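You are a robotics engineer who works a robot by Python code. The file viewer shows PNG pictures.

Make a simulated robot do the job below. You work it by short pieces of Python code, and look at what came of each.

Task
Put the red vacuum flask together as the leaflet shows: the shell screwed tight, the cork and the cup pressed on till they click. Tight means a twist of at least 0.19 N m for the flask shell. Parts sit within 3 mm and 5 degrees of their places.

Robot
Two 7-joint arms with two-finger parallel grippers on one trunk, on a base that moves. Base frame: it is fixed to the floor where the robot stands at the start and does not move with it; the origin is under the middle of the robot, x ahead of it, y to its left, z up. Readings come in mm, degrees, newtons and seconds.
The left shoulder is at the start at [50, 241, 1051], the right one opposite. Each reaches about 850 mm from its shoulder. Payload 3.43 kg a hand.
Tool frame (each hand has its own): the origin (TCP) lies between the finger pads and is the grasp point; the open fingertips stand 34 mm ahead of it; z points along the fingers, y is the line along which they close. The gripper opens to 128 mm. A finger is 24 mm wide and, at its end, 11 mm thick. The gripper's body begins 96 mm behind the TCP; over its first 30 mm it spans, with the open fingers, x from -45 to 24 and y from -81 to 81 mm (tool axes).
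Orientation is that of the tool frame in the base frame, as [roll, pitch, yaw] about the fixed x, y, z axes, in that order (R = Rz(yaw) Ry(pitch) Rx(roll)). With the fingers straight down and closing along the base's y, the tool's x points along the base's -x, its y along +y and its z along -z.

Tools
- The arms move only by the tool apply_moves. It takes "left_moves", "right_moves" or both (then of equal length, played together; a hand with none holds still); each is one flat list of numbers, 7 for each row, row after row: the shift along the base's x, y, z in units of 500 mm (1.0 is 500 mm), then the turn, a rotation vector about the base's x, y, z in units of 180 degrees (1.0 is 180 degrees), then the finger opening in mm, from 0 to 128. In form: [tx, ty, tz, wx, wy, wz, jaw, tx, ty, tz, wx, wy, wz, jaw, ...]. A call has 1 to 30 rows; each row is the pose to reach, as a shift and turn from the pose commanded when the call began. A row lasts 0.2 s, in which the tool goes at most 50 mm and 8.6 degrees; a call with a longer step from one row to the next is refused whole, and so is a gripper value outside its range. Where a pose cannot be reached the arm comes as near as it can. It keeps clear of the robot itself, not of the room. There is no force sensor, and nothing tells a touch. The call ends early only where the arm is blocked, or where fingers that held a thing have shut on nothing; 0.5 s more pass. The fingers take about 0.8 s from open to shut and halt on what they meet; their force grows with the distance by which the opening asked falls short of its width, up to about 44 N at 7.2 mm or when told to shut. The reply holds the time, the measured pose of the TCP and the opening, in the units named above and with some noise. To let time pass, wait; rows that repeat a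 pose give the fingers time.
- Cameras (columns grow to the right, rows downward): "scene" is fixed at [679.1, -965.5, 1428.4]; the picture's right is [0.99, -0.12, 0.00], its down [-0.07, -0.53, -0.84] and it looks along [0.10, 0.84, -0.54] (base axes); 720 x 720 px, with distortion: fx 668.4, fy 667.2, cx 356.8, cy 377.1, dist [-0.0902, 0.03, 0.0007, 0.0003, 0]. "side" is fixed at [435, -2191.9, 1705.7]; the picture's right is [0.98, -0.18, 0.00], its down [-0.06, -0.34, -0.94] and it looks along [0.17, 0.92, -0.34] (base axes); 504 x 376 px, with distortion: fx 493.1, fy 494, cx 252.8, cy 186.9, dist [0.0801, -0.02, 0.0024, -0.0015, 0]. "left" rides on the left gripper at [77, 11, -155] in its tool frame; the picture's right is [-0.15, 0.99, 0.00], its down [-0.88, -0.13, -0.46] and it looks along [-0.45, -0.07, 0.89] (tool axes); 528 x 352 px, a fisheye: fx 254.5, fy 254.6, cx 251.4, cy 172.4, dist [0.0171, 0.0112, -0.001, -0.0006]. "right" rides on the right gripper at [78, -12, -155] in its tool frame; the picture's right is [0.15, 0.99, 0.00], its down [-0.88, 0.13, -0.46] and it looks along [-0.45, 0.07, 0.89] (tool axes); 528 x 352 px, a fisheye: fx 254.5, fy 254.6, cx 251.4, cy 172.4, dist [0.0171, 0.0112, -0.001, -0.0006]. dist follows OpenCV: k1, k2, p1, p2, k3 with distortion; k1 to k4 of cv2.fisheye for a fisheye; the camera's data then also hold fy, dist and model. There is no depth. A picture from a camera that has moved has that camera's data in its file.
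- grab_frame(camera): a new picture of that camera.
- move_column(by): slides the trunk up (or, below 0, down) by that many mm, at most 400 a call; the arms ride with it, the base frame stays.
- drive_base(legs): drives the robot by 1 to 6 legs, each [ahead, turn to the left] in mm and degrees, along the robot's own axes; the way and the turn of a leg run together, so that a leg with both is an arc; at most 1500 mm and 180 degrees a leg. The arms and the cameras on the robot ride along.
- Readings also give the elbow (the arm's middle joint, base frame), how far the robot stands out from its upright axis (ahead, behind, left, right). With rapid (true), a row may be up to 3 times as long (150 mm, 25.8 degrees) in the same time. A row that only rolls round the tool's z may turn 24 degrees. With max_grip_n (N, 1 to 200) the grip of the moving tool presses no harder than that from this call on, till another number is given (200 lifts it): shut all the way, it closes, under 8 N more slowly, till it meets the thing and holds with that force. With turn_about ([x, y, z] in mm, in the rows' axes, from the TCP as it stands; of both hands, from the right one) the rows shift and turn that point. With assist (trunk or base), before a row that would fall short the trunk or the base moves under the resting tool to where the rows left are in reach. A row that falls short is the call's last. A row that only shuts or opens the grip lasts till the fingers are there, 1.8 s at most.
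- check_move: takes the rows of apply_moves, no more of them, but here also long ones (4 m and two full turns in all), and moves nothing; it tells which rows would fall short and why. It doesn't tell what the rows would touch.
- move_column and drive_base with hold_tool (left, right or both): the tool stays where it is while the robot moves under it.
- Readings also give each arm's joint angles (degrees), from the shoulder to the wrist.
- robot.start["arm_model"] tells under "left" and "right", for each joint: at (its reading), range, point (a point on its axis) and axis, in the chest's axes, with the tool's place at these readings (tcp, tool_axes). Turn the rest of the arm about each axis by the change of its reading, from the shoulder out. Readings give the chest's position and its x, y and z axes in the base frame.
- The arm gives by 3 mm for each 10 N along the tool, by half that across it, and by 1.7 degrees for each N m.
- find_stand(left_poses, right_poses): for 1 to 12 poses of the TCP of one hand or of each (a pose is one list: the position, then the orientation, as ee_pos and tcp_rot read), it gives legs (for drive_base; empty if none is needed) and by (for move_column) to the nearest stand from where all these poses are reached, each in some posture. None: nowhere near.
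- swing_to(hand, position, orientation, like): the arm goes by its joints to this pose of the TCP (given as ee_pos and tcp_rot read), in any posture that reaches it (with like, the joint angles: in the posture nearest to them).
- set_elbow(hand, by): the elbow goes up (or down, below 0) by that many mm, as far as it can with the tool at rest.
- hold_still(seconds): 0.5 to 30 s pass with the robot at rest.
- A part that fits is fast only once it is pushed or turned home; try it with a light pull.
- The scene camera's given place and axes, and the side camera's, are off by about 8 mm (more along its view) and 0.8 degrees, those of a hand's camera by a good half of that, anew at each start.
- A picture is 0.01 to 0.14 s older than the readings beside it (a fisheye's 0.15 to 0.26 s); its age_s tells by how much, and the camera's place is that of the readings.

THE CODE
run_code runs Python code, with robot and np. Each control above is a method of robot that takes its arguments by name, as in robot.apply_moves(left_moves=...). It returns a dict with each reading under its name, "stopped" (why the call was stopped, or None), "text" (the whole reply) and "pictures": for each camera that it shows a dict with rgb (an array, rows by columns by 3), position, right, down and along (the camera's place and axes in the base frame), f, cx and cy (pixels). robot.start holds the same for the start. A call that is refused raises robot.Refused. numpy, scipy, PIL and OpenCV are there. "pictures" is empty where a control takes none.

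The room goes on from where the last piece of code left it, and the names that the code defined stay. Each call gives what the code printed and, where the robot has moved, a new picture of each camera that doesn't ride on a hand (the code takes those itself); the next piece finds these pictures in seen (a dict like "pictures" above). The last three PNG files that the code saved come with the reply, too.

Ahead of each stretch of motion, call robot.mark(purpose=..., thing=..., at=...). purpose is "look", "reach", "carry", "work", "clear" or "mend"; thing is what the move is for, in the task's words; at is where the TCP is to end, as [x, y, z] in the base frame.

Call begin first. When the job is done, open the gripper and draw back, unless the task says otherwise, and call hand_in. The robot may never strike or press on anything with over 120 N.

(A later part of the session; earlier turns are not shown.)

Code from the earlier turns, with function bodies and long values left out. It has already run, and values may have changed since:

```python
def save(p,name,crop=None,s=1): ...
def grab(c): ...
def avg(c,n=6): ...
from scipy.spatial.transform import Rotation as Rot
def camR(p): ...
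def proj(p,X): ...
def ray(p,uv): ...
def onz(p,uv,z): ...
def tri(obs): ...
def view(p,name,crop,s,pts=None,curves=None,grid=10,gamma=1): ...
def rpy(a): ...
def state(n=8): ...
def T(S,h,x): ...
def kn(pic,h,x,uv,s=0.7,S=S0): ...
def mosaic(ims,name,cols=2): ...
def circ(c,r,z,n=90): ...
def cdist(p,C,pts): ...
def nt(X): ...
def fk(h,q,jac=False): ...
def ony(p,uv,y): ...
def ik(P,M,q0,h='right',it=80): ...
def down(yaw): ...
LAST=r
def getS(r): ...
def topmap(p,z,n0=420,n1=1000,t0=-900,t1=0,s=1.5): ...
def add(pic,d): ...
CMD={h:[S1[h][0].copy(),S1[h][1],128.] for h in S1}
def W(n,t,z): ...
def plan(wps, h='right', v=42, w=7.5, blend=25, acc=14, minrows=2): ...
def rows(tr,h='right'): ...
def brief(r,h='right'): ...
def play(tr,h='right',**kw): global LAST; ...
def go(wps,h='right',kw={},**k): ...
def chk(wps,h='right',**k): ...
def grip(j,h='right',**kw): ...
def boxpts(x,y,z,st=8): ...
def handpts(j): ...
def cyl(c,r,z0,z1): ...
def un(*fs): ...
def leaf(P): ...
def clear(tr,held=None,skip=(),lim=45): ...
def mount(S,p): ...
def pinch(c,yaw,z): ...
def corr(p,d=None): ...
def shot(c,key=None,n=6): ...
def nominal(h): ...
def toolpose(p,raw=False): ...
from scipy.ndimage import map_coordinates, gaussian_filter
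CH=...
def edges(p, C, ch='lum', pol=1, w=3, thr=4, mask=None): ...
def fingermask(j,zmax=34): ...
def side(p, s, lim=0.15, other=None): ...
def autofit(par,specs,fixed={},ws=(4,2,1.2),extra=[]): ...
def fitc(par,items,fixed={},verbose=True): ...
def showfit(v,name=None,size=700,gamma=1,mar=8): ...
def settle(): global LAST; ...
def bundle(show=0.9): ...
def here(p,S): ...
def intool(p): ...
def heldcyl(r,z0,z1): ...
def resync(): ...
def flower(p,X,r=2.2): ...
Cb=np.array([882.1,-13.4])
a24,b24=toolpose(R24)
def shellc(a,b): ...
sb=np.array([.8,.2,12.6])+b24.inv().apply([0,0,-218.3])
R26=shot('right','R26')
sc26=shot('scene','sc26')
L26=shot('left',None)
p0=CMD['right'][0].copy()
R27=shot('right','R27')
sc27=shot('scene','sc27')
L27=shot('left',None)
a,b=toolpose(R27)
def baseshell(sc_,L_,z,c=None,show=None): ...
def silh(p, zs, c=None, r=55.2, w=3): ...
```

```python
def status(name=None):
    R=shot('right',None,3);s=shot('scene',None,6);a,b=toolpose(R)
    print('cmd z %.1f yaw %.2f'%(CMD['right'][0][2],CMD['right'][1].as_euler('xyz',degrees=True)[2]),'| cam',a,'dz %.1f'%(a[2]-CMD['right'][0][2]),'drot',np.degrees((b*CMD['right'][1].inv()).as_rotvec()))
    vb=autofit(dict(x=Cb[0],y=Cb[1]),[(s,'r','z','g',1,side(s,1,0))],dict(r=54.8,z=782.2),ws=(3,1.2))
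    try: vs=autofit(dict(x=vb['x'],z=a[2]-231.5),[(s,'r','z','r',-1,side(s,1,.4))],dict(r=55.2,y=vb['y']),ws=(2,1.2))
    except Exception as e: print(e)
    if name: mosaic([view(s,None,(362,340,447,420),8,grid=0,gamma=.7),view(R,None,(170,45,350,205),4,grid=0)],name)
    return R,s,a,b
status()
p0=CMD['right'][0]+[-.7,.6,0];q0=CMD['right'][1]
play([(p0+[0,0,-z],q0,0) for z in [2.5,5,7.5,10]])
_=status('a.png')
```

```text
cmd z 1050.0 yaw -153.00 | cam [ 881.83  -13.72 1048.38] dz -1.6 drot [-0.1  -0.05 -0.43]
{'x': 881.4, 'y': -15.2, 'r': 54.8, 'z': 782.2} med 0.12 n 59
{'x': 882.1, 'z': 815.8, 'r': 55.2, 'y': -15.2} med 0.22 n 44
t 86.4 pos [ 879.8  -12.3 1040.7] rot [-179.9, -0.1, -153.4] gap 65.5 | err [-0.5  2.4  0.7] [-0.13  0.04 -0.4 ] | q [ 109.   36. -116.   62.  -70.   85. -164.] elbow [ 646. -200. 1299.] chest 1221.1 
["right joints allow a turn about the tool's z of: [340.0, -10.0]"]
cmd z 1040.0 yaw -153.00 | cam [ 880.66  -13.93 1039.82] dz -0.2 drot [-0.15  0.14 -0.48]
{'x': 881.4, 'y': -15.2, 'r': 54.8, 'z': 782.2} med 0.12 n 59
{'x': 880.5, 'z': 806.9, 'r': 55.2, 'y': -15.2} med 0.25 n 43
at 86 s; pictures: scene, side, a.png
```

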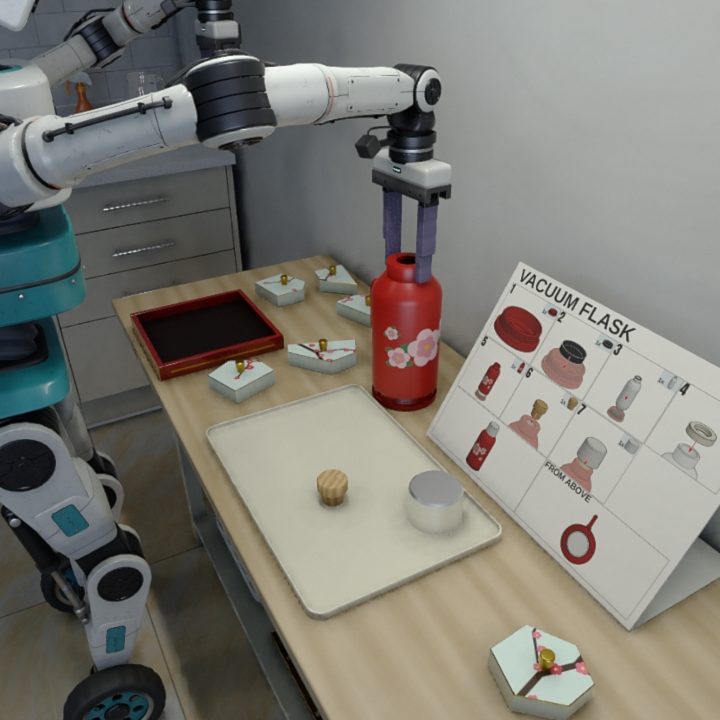

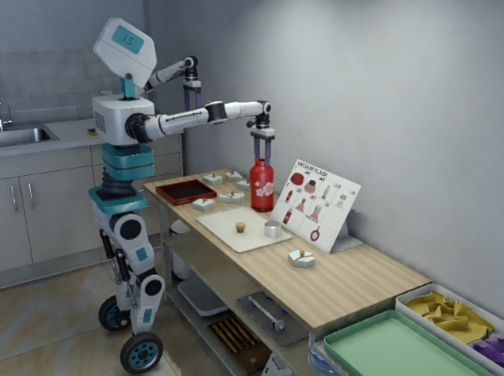

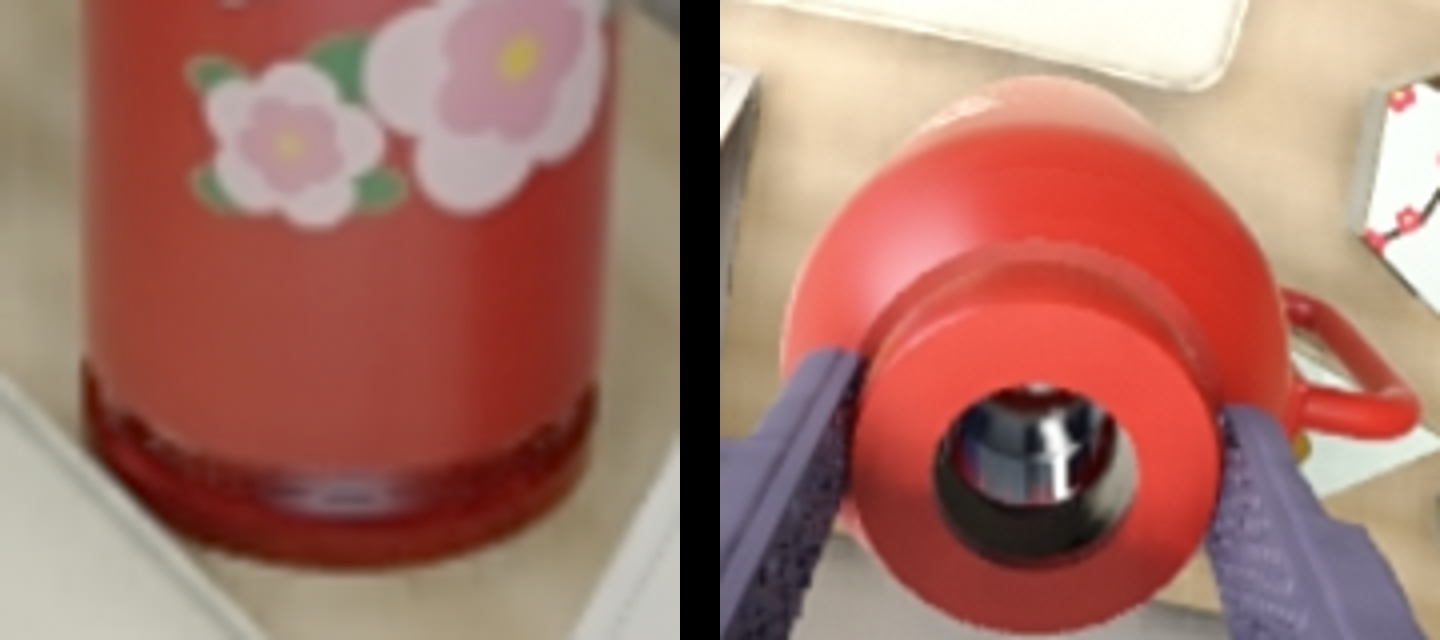

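```python
p0=CMD['right'][0]+[.4,0,0]
play([(p0+[0,0,-z],q0,0) for z in [2,4,6]])
_=status('a.png')
```

```text
t 87.3 pos [ 880.7  -13.7 1033.5] rot [-179.9, 0.0, -153.4] gap 65.6 | err [ 0.   1.  -0.5] [-0.09 -0.05 -0.4 ] | q [ 108.   36. -116.   63.  -70.   84. -164.] elbow [ 649. -201. 1294.] chest 1221.1 
["right joints allow a turn about the tool's z of: [340.0, -10.0]"]
cmd z 1034.0 yaw -153.00 | cam [ 881.65  -12.56 1034.51] dz 0.5 drot [-0.16 -0.12 -0.58]
{'x': 881.7, 'y': -15.5, 'r': 54.8, 'z': 782.2} med 0.19 n 60
{'x': 881.0, 'z': 801.5, 'r': 55.2, 'y': -15.5} med 0.12 n 44
at 87 s; pictures: scene, side, a.png
```

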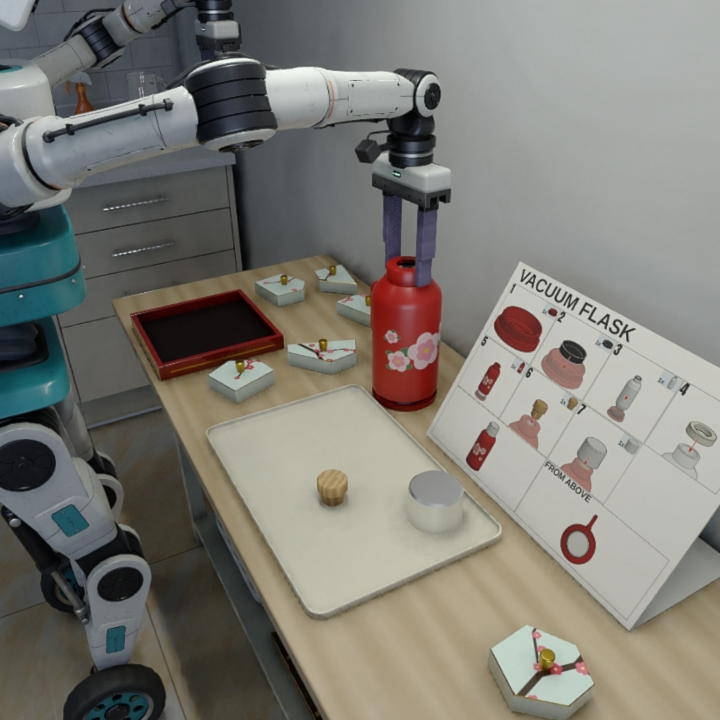

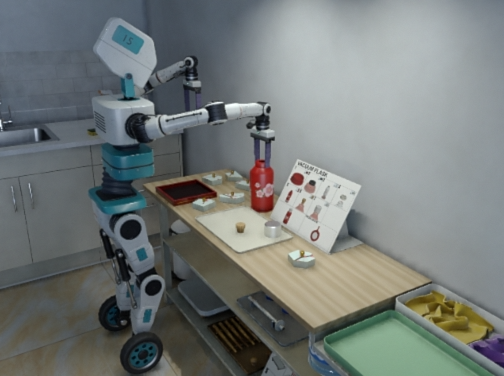

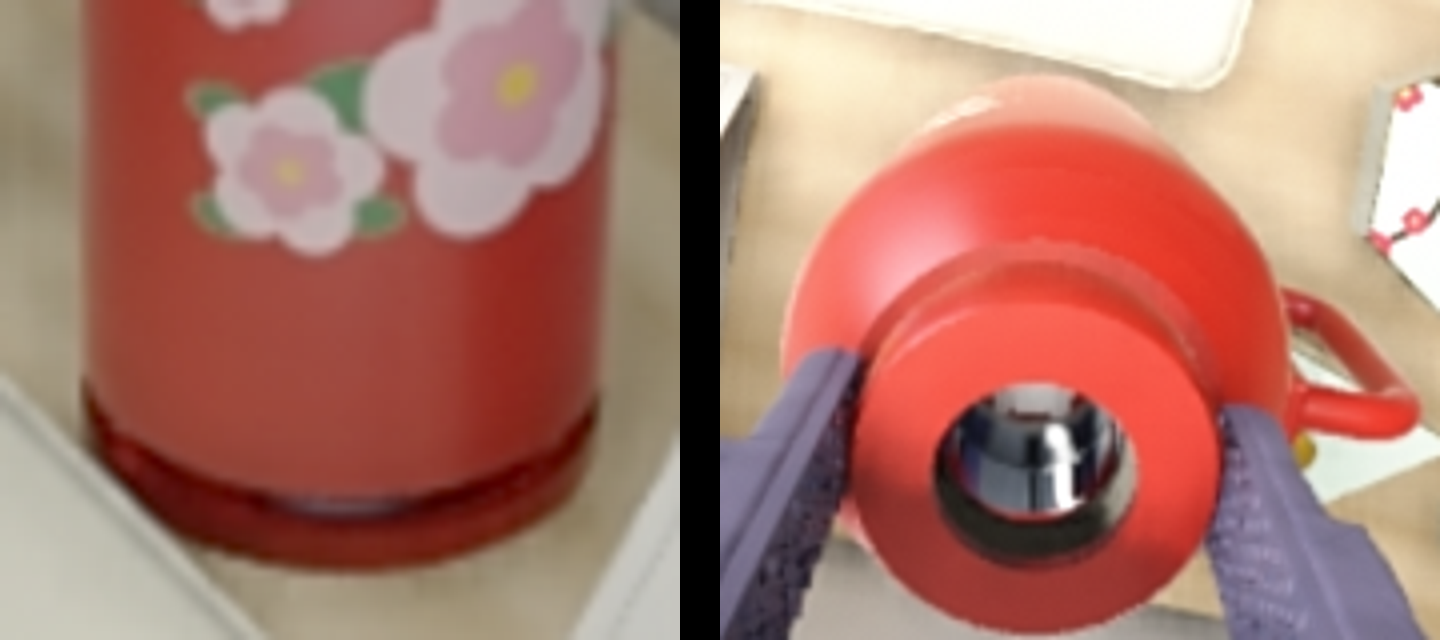

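```python
p0=CMD['right'][0].copy()
play([(p0+[0,0,-z],q0,0) for z in [2,4,5.5]])
_=status('a.png')
```

```text
t 88.1 pos [ 881.5  -12.5 1033.6] rot [179.9, -0.1, -153.4] gap 65.5 | err [0.8 2.2 5.1] [ 0.04  0.13 -0.4 ] | q [ 108.   36. -116.   62.  -70.   84. -164.] elbow [ 649. -203. 1294.] chest 1221.2 
["right joints allow a turn about the tool's z of: [340.0, -10.0]"]
cmd z 1028.5 yaw -153.00 | cam [ 882.26  -13.1  1033.13] dz 4.6 drot [ 0.03  0.   -0.37]
{'x': 881.7, 'y': -15.9, 'r': 54.8, 'z': 782.2} med 0.15 n 60
{'x': 881.1, 'z': 801.5, 'r': 55.2, 'y': -15.9} med 0.11 n 44
at 88 s; pictures: scene, side, a.png
```

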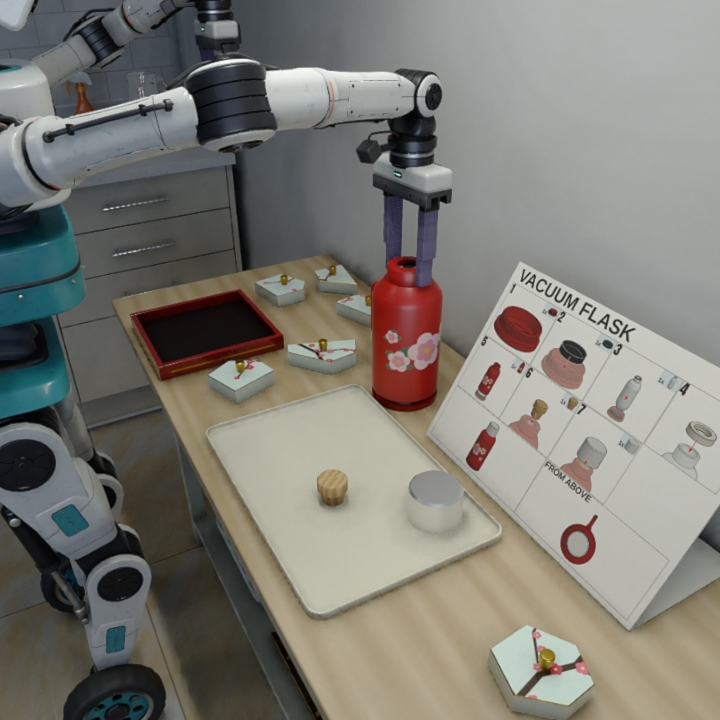

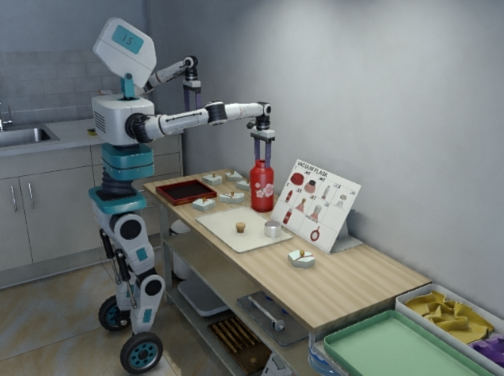

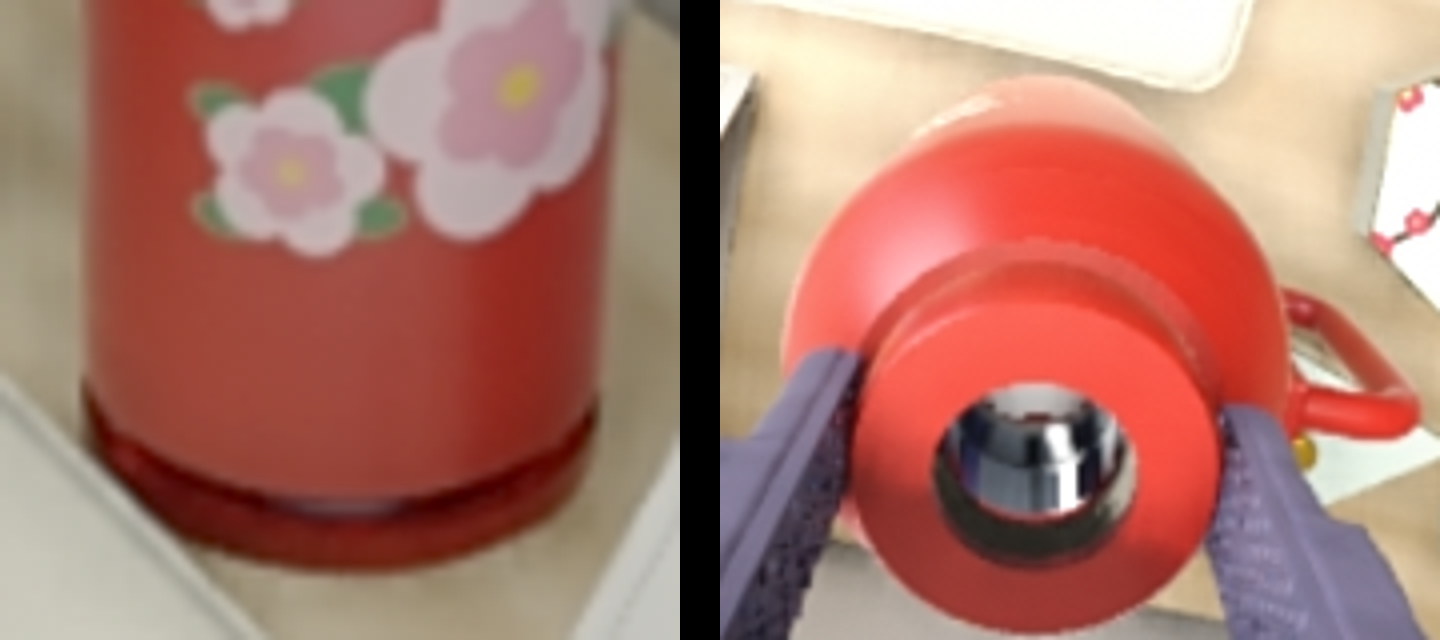

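```python
def turn(deg,dz=0,step=20,jaw=None,dxy=(0,0),**kw):
    p0=CMD['right'][0].copy();q0=CMD['right'][1];j=CMD['right'][2] if jaw is None else jaw
    n=2
    while True:
        k=np.arange(n);sp=np.minimum(step,np.minimum(9*(k+.8),9*(n-1-k+.6)))
        if sp.sum()>=abs(deg):break
        n+=1
    f=np.cumsum(sp)/sp.sum()
    tr=[(p0+np.r_[dxy,dz]*x,Rot.from_euler('z',deg*x,degrees=True)*q0,j) for x in f]
    return play(tr,**kw)
robot.mark(purpose='work',thing='flask shell',at=[882.,-13.4,1023.])
turn(-130,dz=0)
_=status('a.png')
```

```text
t 90.2 pos [ 881.   -12.1 1032.7] rot [179.6, -0.1, 77.2] gap 65.5 | err [0.3 2.6 4.2] [ 0.01 -0.41  0.2 ] | q [ 112.   35. -124.   63.  -65.   80.  -36.] elbow [ 645. -195. 1310.] chest 1221.7 
["right joints allow a turn about the tool's z of: [210.0, -140.0]"]
cmd z 1028.5 yaw 77.00 | cam [ 880.4   -13.7  1032.55] dz 4.1 drot [ 0.01 -0.3   0.13]
{'x': 881.2, 'y': -15.9, 'r': 54.8, 'z': 782.2} med 0.11 n 60
{'x': 880.6, 'z': 799.9, 'r': 55.2, 'y': -15.9} med 0.18 n 44
at 90 s; pictures: scene, side, a.png
```

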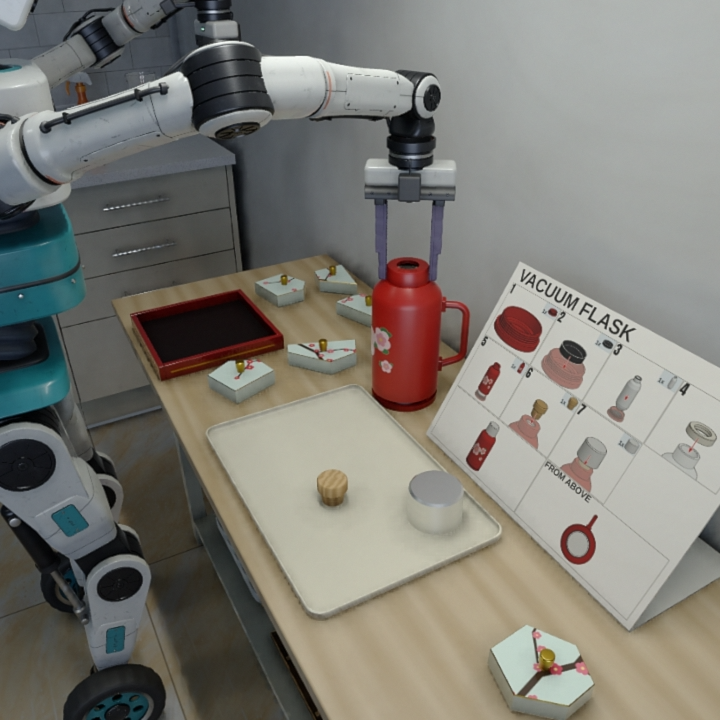

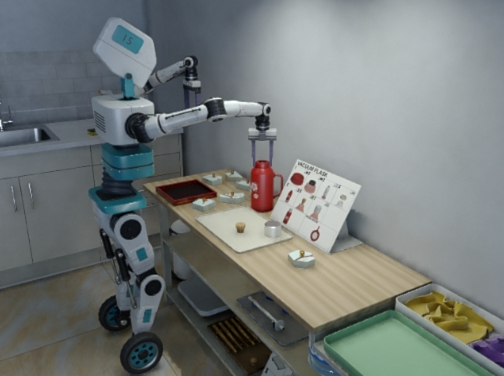

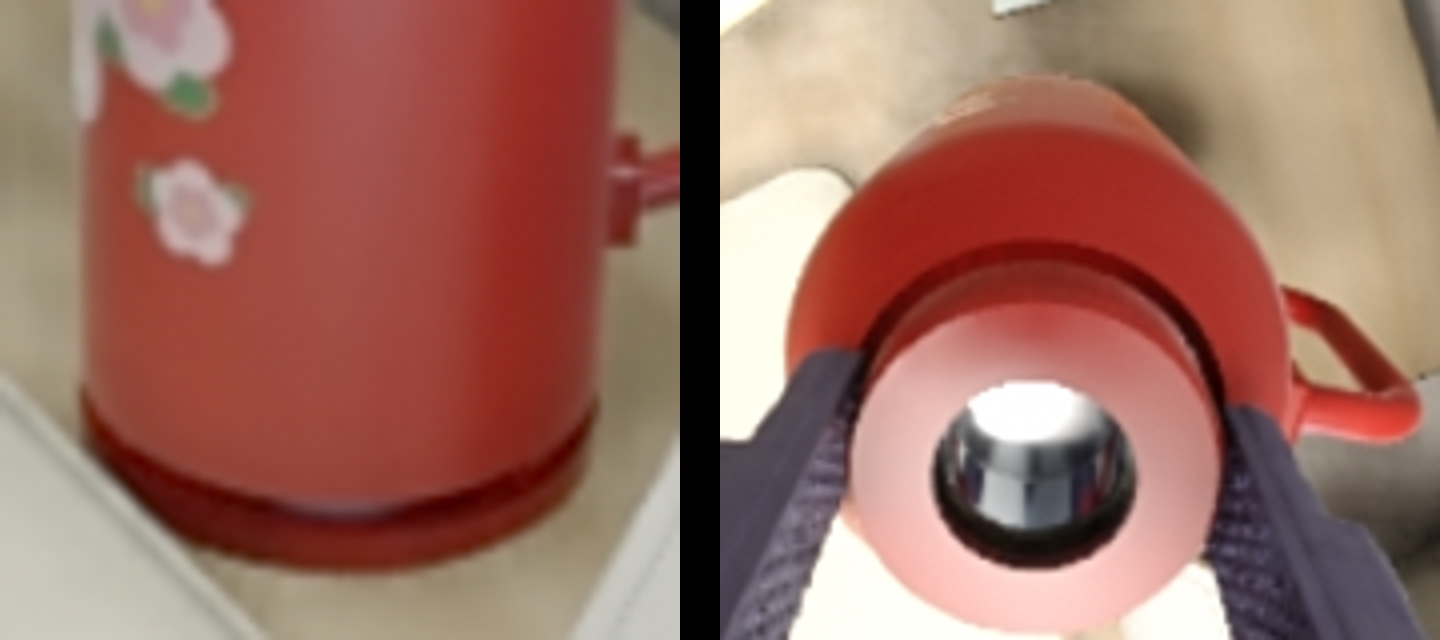

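```python
turn(-198,dz=-1.5,step=22)
_=status('a.png')
```

```text
t 93.0 pos [ 880.4  -14.8 1029.6] rot [-179.9, -0.3, -121.0] gap 65.5 | err [-0.3 -0.1  2.6] [-0.31  0.07  0.  ] | q [ 112.   34. -126.   62.  -62.   79.  162.] elbow [ 642. -191. 1312.] chest 1222.5 
["right joints allow a turn about the tool's z of: [10.0, -330.0]"]
cmd z 1027.0 yaw -121.00 | cam [ 880.27  -12.98 1030.19] dz 3.2 drot [-0.27  0.13  0.17]
{'x': 880.5, 'y': -16.2, 'r': 54.8, 'z': 782.2} med 0.11 n 60
{'x': 879.9, 'z': 797.9, 'r': 55.2, 'y': -16.2} med 0.1 n 44
at 93 s; pictures: scene, side, a.png
```

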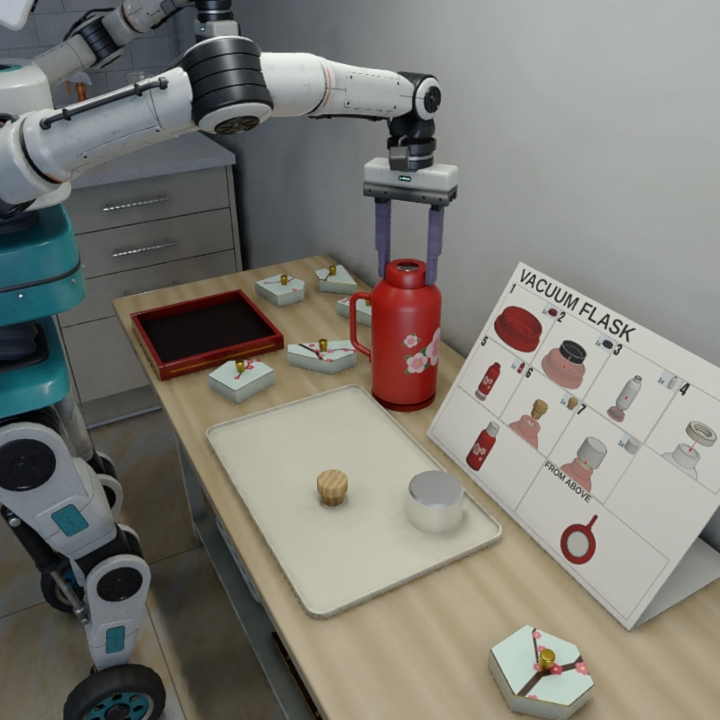

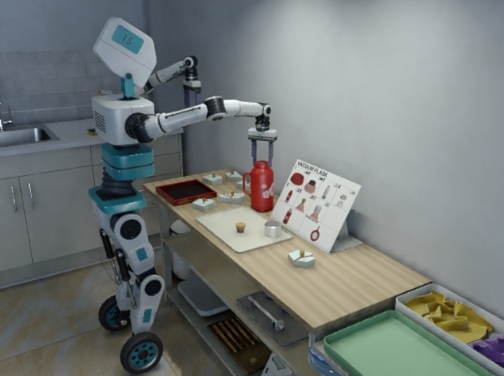

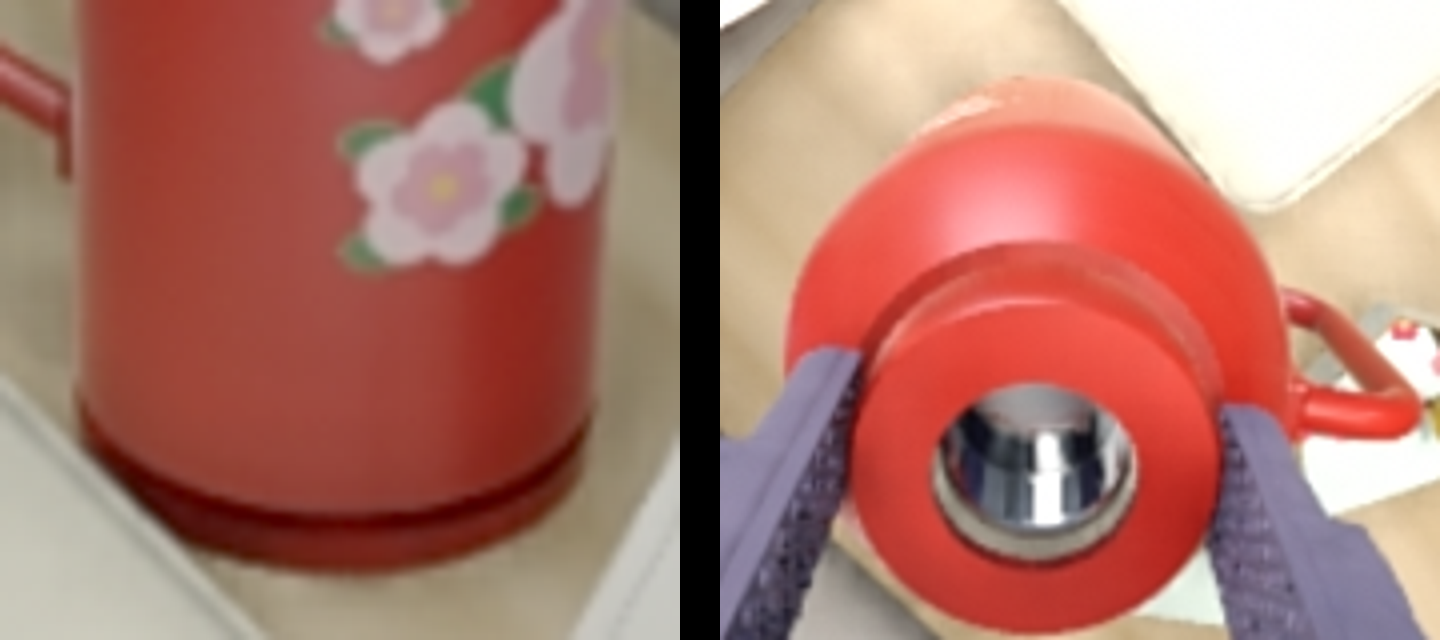

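```python
def regrip(unload,back,force=32):
    p=CMD['right'][0]+[0,0,unload];q=CMD['right'][1]
    play([(p,q,0),(p,q,80)])
    assert LAST['right_finger_gap']>75
    turn(back,step=23.5)
    grip(0,max_grip_n=force)
regrip(3.6,328)
R,s,a,b=status('a.png')
vs=autofit(dict(x=0,y=0,z=-13),[(intool(R),'ri','z','red',1,None)],dict(ri=17.5))
```

```text
t 93.9 pos [ 879.4  -13.1 1031. ] rot [-179.9, -0.3, -121.0] gap 79.5 | err [-1.3  1.6  0.4] [-0.31  0.07  0.  ] | q [ 113.   34. -126.   63.  -62.   79.  162.] elbow [ 648. -193. 1315.] chest 1222.4 
["right joints allow a turn about the tool's z of: [10.0, -330.0]"]
t 97.6 pos [ 879.9  -12.6 1031.1] rot [-179.9, -0.2, -153.0] gap 79.5 | err [-0.8  2.1  0.5] [-0.18  0.13  0.  ] | q [ 101.   38. -103.   62.  -80.   89. -163.] elbow [ 651. -209. 1269.] chest 1222.8 
["right joints allow a turn about the tool's z of: [340.0, -10.0]"]
t 99.4 pos [ 880.3  -13.6 1031.2] rot [-179.9, -0.2, -153.0] gap 65.2 | err [-0.4  1.1  0.6] [-0.18  0.13  0.  ] | q [ 101.   38. -103.   62.  -80.   89. -163.] elbow [ 651. -209. 1269.] chest 1222.8 
["right joints allow a turn about the tool's z of: [340.0, -10.0]"]
cmd z 1030.6 yaw -153.00 | cam [ 881.71  -14.06 1031.09] dz 0.5 drot [0.   0.28 0.01]
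{'x': 880.4, 'y': -16.2, 'r': 54.8, 'z': 782.2} med 0.11 n 60
{'x': 880.0, 'z': 798.0, 'r': 55.2, 'y': -16.2} med 0.09 n 44
{'x': 0.8, 'y': -0.1, 'z': -13.0, 'ri': 17.5} med 0.19 n 120
at 99 s; pictures: scene, side, a.png
```

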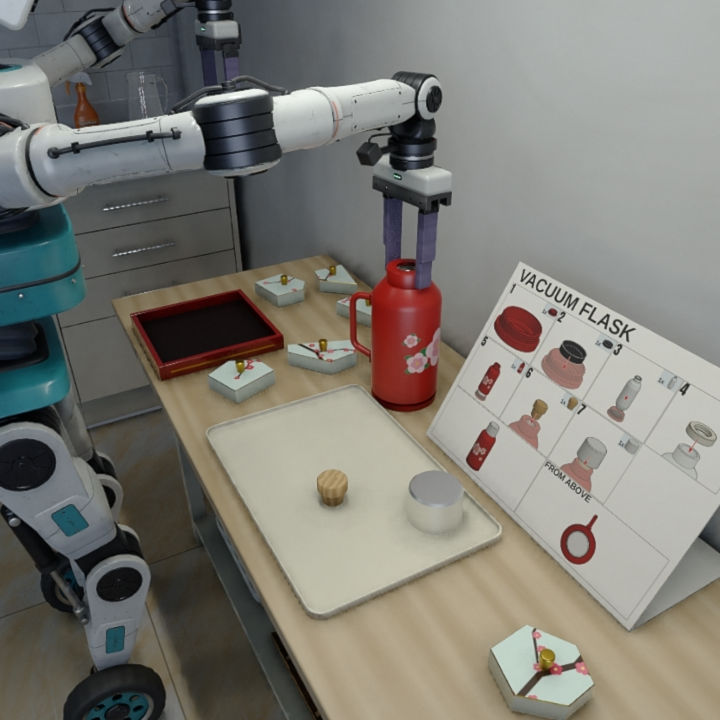

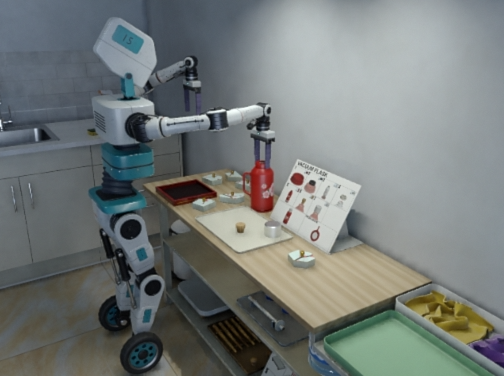

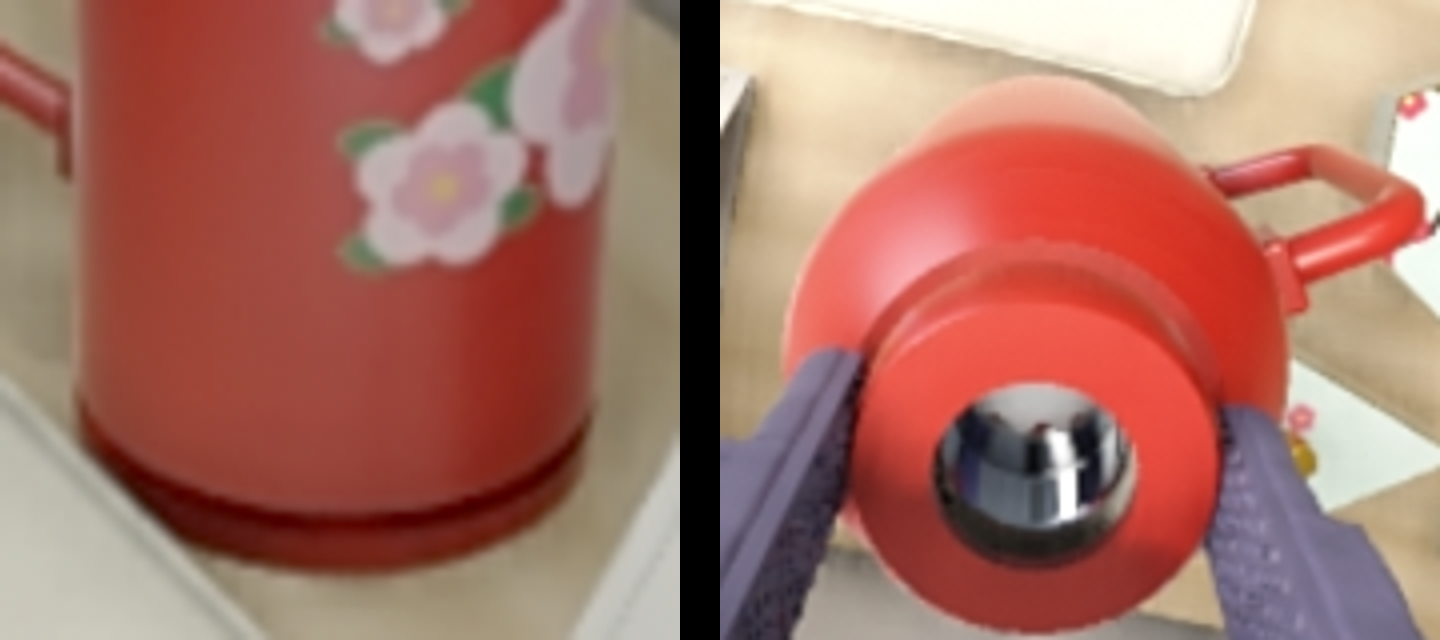

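```python
def stroke(deg,press,dz,step=22):
    p0=CMD['right'][0].copy();q0=CMD['right'][1];n=2
    while True:
        k=np.arange(n);sp=np.minimum(step,np.minimum(9*(k+.8),9*(n-1-k+.6)))
        if sp.sum()>=abs(deg):break
        n+=1
    f=np.cumsum(sp)/sp.sum()
    tr=([(p0+[0,0,-press],q0,0)] if press else [])+[(p0+[0,0,-press+dz*x],Rot.from_euler('z',deg*x,degrees=True)*q0,0) for x in f]
    return play(tr)
stroke(-330,4,-3.5)
R,s,a,b=status('a.png')
```

```text
t 103.6 pos [ 880.5  -12.1 1025.5] rot [-180.0, -0.2, -123.1] gap 65.2 | err [-0.2  2.6  2.4] [-0.17  0.11 -0.1 ] | q [ 111.   34. -125.   62.  -64.   80.  164.] elbow [ 645. -192. 1308.] chest 1222.6 
["right joints allow a turn about the tool's z of: [10.0, -340.0]"]
cmd z 1023.1 yaw -123.00 | cam [ 881.44  -12.45 1026.65] dz 3.5 drot [-0.23  0.12 -0.15]
{'x': 880.3, 'y': -15.7, 'r': 54.8, 'z': 782.2} med 0.12 n 59
{'x': 879.2, 'z': 795.0, 'r': 55.2, 'y': -15.7} med 0.1 n 44
at 104 s; pictures: scene, side, a.png
```

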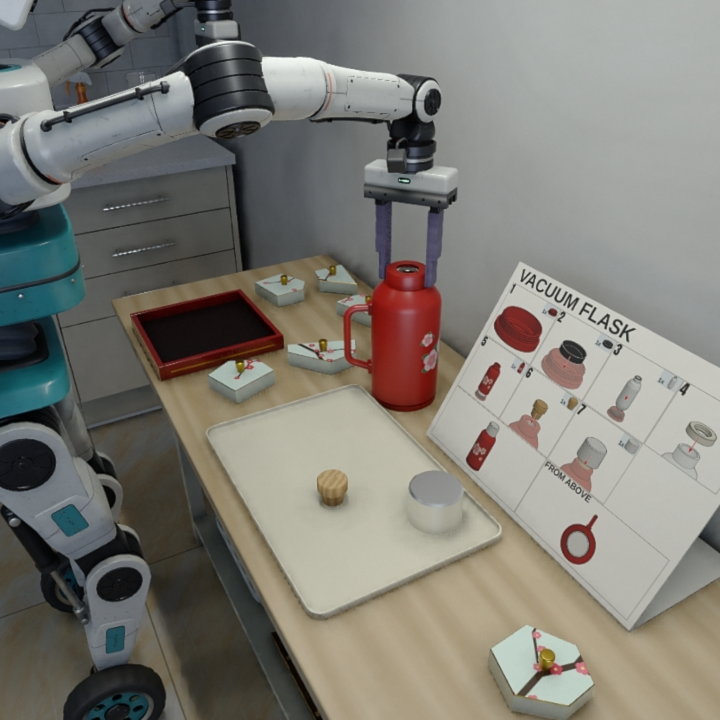

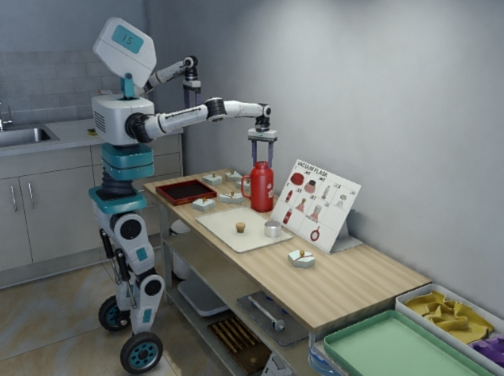

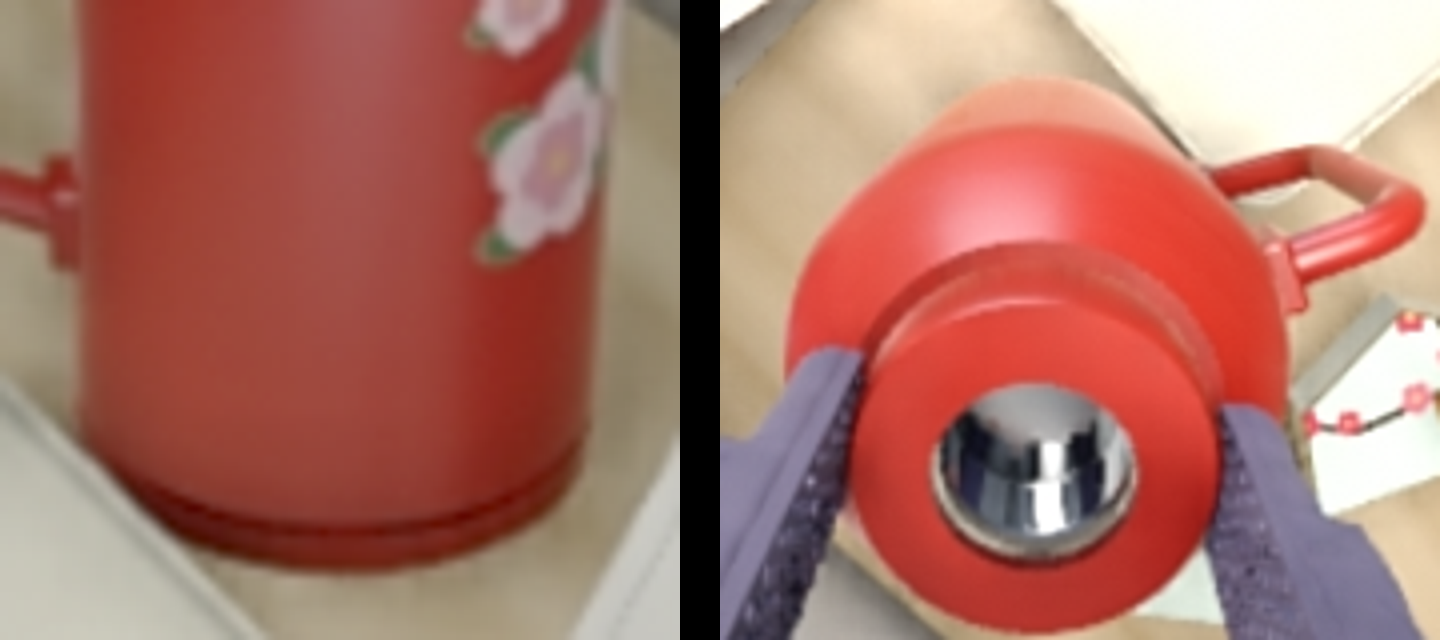

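```python
def gapdark(s):
    I=s['rgb'][...,0].astype(float);zs=np.arange(785,804,1.);o=[]
    for z in zs:
        t=np.radians(np.linspace(-125,-80,30));U=proj(s,np.c_[880.3+55*np.cos(t),-15.8+55*np.sin(t),np.full(30,z)]);o.append(map_coordinates(I,[U[:,1],U[:,0]],order=3).mean())
    print(np.round(o).astype(int))
gapdark(s)
regrip(3.4,330)
stroke(-100,5,-1,step=14)
R,s,a,b=status('a.png');gapdark(s)
```

```text
[ 68  70  74  77  78  78  75  70  69  75  85  96 103 106 108 109 111 112 114]
t 104.4 pos [ 879.7  -13.1 1025.8] rot [-180.0, -0.3, -123.1] gap 80.2 | err [-1.   1.6 -0.7] [-0.25  0.16 -0.1 ] | q [ 111.   34. -125.   62.  -64.   80.  164.] elbow [ 645. -192. 1308.] chest 1222.5 
["right joints allow a turn about the tool's z of: [10.0, -340.0]"]
t 108.2 pos [ 880.5  -12.  1025.9] rot [179.7, -0.1, -152.9] gap 80.2 | err [-0.2  2.7 -0.6] [0.22 0.23 0.1 ] | q [ 101.   38. -102.   63.  -80.   89. -163.] elbow [ 653. -207. 1265.] chest 1222.8 
["right joints allow a turn about the tool's z of: [340.0, -10.0]"]
t 110.0 pos [ 880.8  -11.7 1026.3] rot [179.6, -0.1, -152.9] gap 65.1 | err [ 0.1  3.  -0.2] [0.31 0.27 0.1 ] | q [ 101.   38. -102.   62.  -80.   89. -163.] elbow [ 649. -209. 1266.] chest 1222.8 
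["right joints allow a turn about the tool's z of: [340.0, -10.0]"]
t 112.5 pos [ 880.7  -14.1 1026. ] rot [179.6, -0.1, 107.2] gap 65.1 | err [0.  0.6 5.5] [ 0.21 -0.35  0.2 ] | q [ 103.   38. -107.   63.  -77.   86.  -64.] elbow [ 652. -208. 1273.] chest 1223.6 
["right joints allow a turn about the tool's z of: [240.0, -110.0]"]
cmd z 1020.5 yaw 107.00 | cam [ 881.38  -12.84 1026.03] dz 5.5 drot [ 0.3  -0.34  0.34]
{'x': 880.6, 'y': -14.5, 'r': 54.8, 'z': 782.2} med 0.13 n 59
{'x': 879.6, 'z': 794.5, 'r': 55.2, 'y': -14.5} med 0.11 n 43
[ 69  66  69  74  79  81  80  77  74  77  85  95 103 106 108 109 110 111 113]
at 112 s; pictures: scene, side, a.png
```

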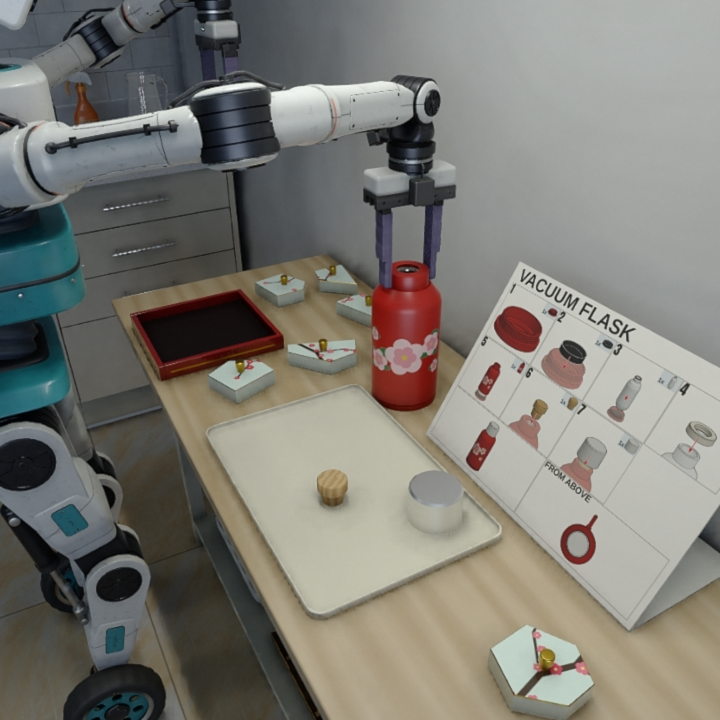

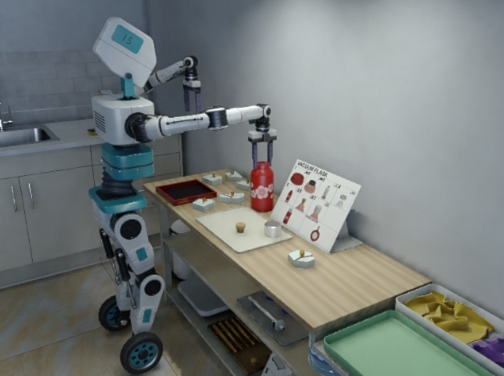

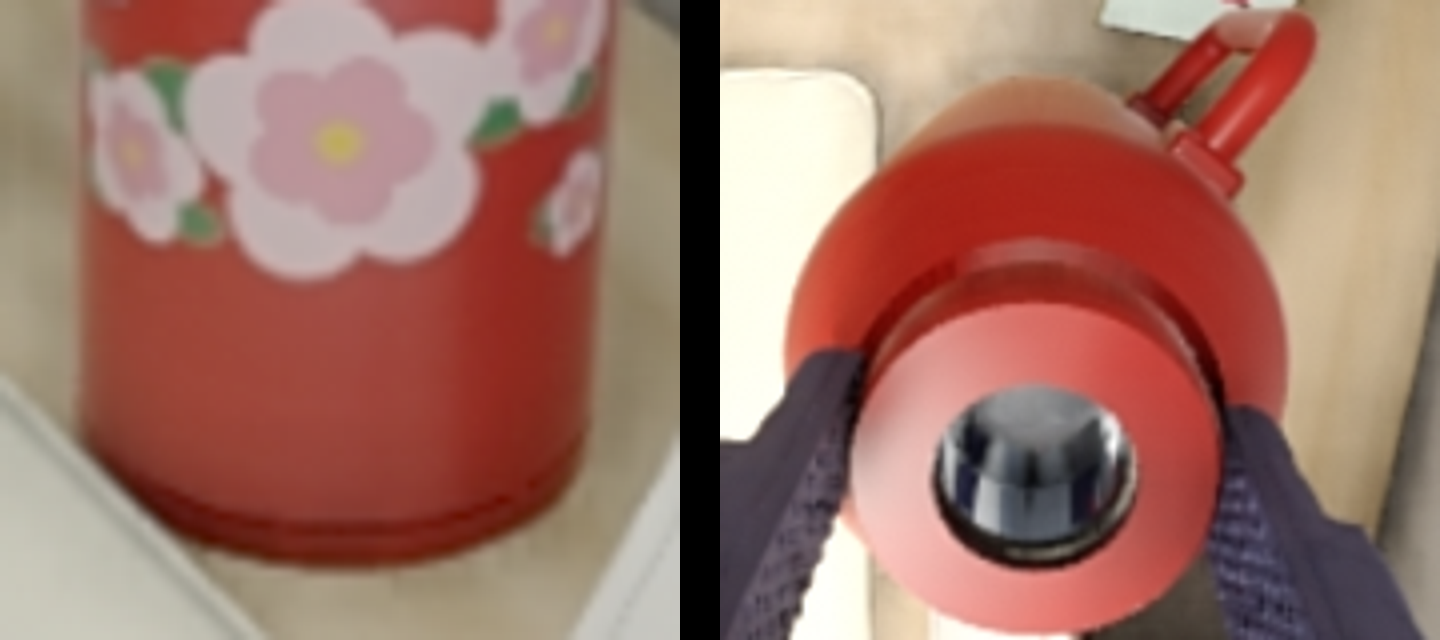

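```python
def topz(s):
    return autofit(dict(x=880.5,z=1013),[(s,'r','z','g',1,side(s,-1,.3))],dict(r=32.3,y=-14.5),ws=(2,1.2))
topz(s)
p0=CMD['right'][0]+[0,0,-3.5];q0=CMD['right'][1]
play([(p0,Rot.from_euler('z',-d,degrees=True)*q0,0) for d in [0,4,10,17,24,30,35,38,40,41,41.5]],max_grip_n=44)
R,s,a,b=status('a.png');gapdark(s);topz(s)
```

```text
{'x': 880.5, 'z': 1012.7, 'r': 32.3, 'y': -14.5} med 0.06 n 36
t 114.8 pos [ 881.1  -12.  1025.8] rot [179.7, -0.3, 66.2] gap 65.3 | err [0.4 2.7 8.8] [ 0.15 -0.4   0.7 ] | q [ 104.   38. -110.   63.  -75.   85.  -23.] elbow [ 650. -205. 1280.] chest 1221.2 
["right joints allow a turn about the tool's z of: [200.0, -150.0]"]
cmd z 1017.0 yaw 65.50 | cam [ 880.47  -12.39 1025.78] dz 8.8 drot [ 0.19 -0.45  0.55]
{'x': 880.9, 'y': -13.8, 'r': 54.8, 'z': 782.2} med 0.1 n 59
{'x': 880.0, 'z': 794.3, 'r': 55.2, 'y': -13.8} med 0.09 n 44
[ 74  67  68  73  78  81  80  78  75  76  82  92 100 104 107 108 109 110 112]
{'x': 880.5, 'z': 1012.7, 'r': 32.3, 'y': -14.5} med 0.12 n 51
at 115 s; pictures: scene, side, a.png
```

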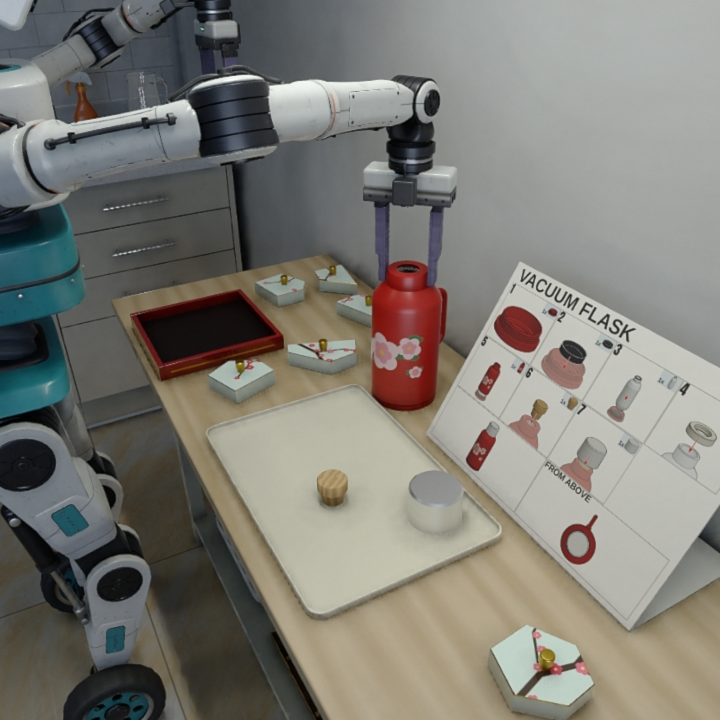

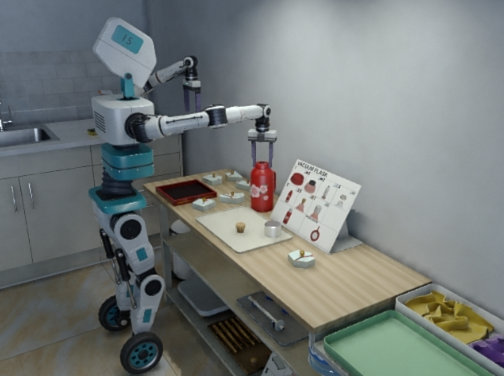

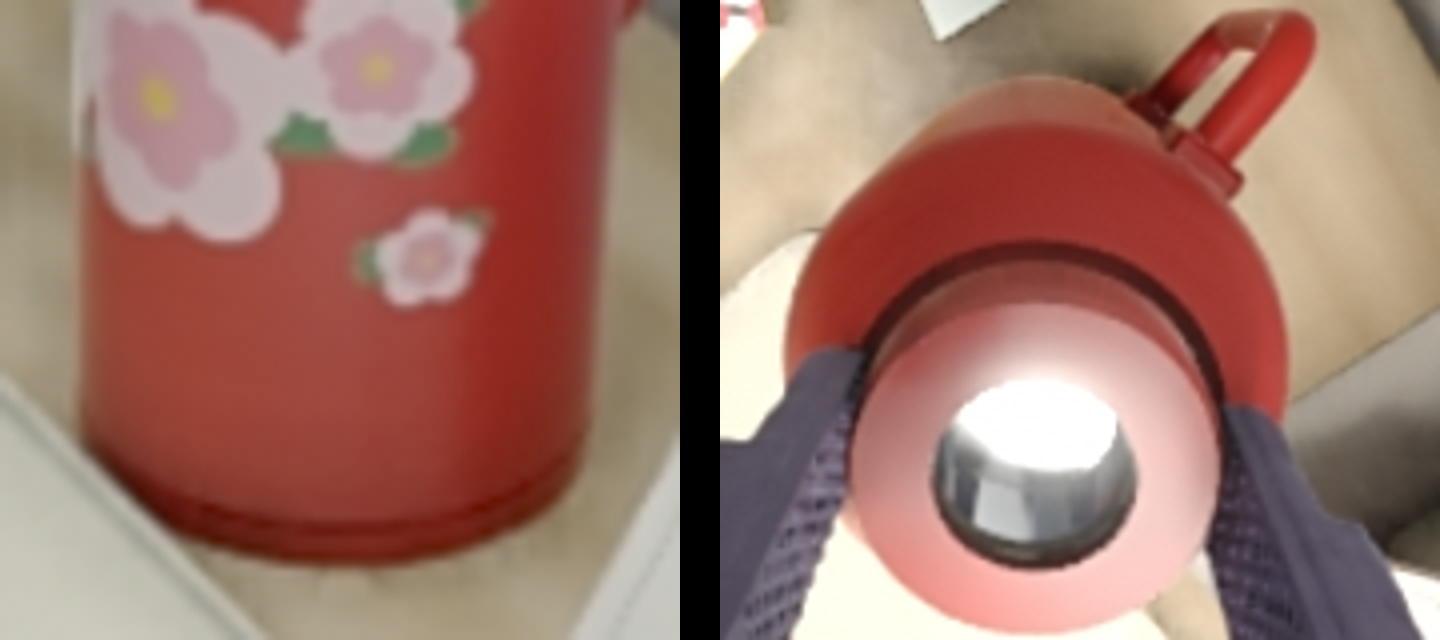

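```python
p0=CMD['right'][0]+[0,0,-3.5];q0=CMD['right'][1]
play([(p0,Rot.from_euler('z',-d,degrees=True)*q0,0) for d in [0,3,8,13,17,19.5,21,21.5]])
R,s,a,b=status();gapdark(s);topz(s)
robot.mark(purpose='clear',thing='flask shell',at=[881.,-13.,1075.])
q0=CMD['right'][1]
play([(p0+[0,0,6],q0,0),(p0+[0,0,12],q0,0),(p0+[0,0,12],q0,86)],max_grip_n=200)
R30,s,a,b=status('a.png');gapdark(s);topz(s)
vs=autofit(dict(x=881,y=-13),[(R30,'ri','z','red',1,None)],dict(ri=17.5,z=1012.7))
```

```text
t 116.8 pos [ 881.3  -11.2 1025.3] rot [179.6, -0.4, 44.7] gap 65.3 | err [ 0.6  3.5 11.8] [-0.01 -0.57  0.7 ] | q [ 105.   37. -111.   63.  -74.   85.   -1.] elbow [ 652. -205. 1280.] chest 1221.4 
["right joints allow a turn about the tool's z of: [180.0, -170.0]"]
cmd z 1013.5 yaw 44.00 | cam [ 880.86  -13.   1025.44] dz 11.9 drot [-0.01 -0.58  0.65]
{'x': 880.6, 'y': -13.9, 'r': 54.8, 'z': 782.2} med 0.12 n 59
{'x': 879.3, 'z': 794.3, 'r': 55.2, 'y': -13.9} med 0.12 n 44
[ 72  67  68  73  77  79  79  76  73  75  82  91  99 104 106 108 109 111 112]
{'x': 880.9, 'z': 1012.7, 'r': 32.3, 'y': -14.5} med 0.09 n 40
t 117.8 pos [ 879.8  -14.3 1025.7] rot [-179.9, -0.1, 43.8] gap 86.2 | err [-0.9  0.4  0.2] [ 0.14 -0.   -0.2 ] | q [ 105.   38. -111.   63.  -74.   85.   -0.] elbow [ 649. -208. 1280.] chest 1222.5 
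["right joints allow a turn about the tool's z of: [180.0, -170.0]"]
cmd z 1025.5 yaw 44.00 | cam [ 881.08  -13.6  1024.97] dz -0.5 drot [ 0.13 -0.23 -0.1 ]
{'x': 880.7, 'y': -14.0, 'r': 54.8, 'z': 782.2} med 0.1 n 59
{'x': 879.6, 'z': 794.4, 'r': 55.2, 'y': -14.0} med 0.1 n 44
[ 71  66  68  72  76  79  78  75  72  74  81  91  99 104 106 108 109 111 112]
{'x': 880.3, 'z': 1012.7, 'r': 32.3, 'y': -14.5} med 0.12 n 49
{'x': 883.4, 'y': -10.8, 'ri': 17.5, 'z': 1012.7} med 0.21 n 122
at 118 s; pictures: scene, side, a.png
```

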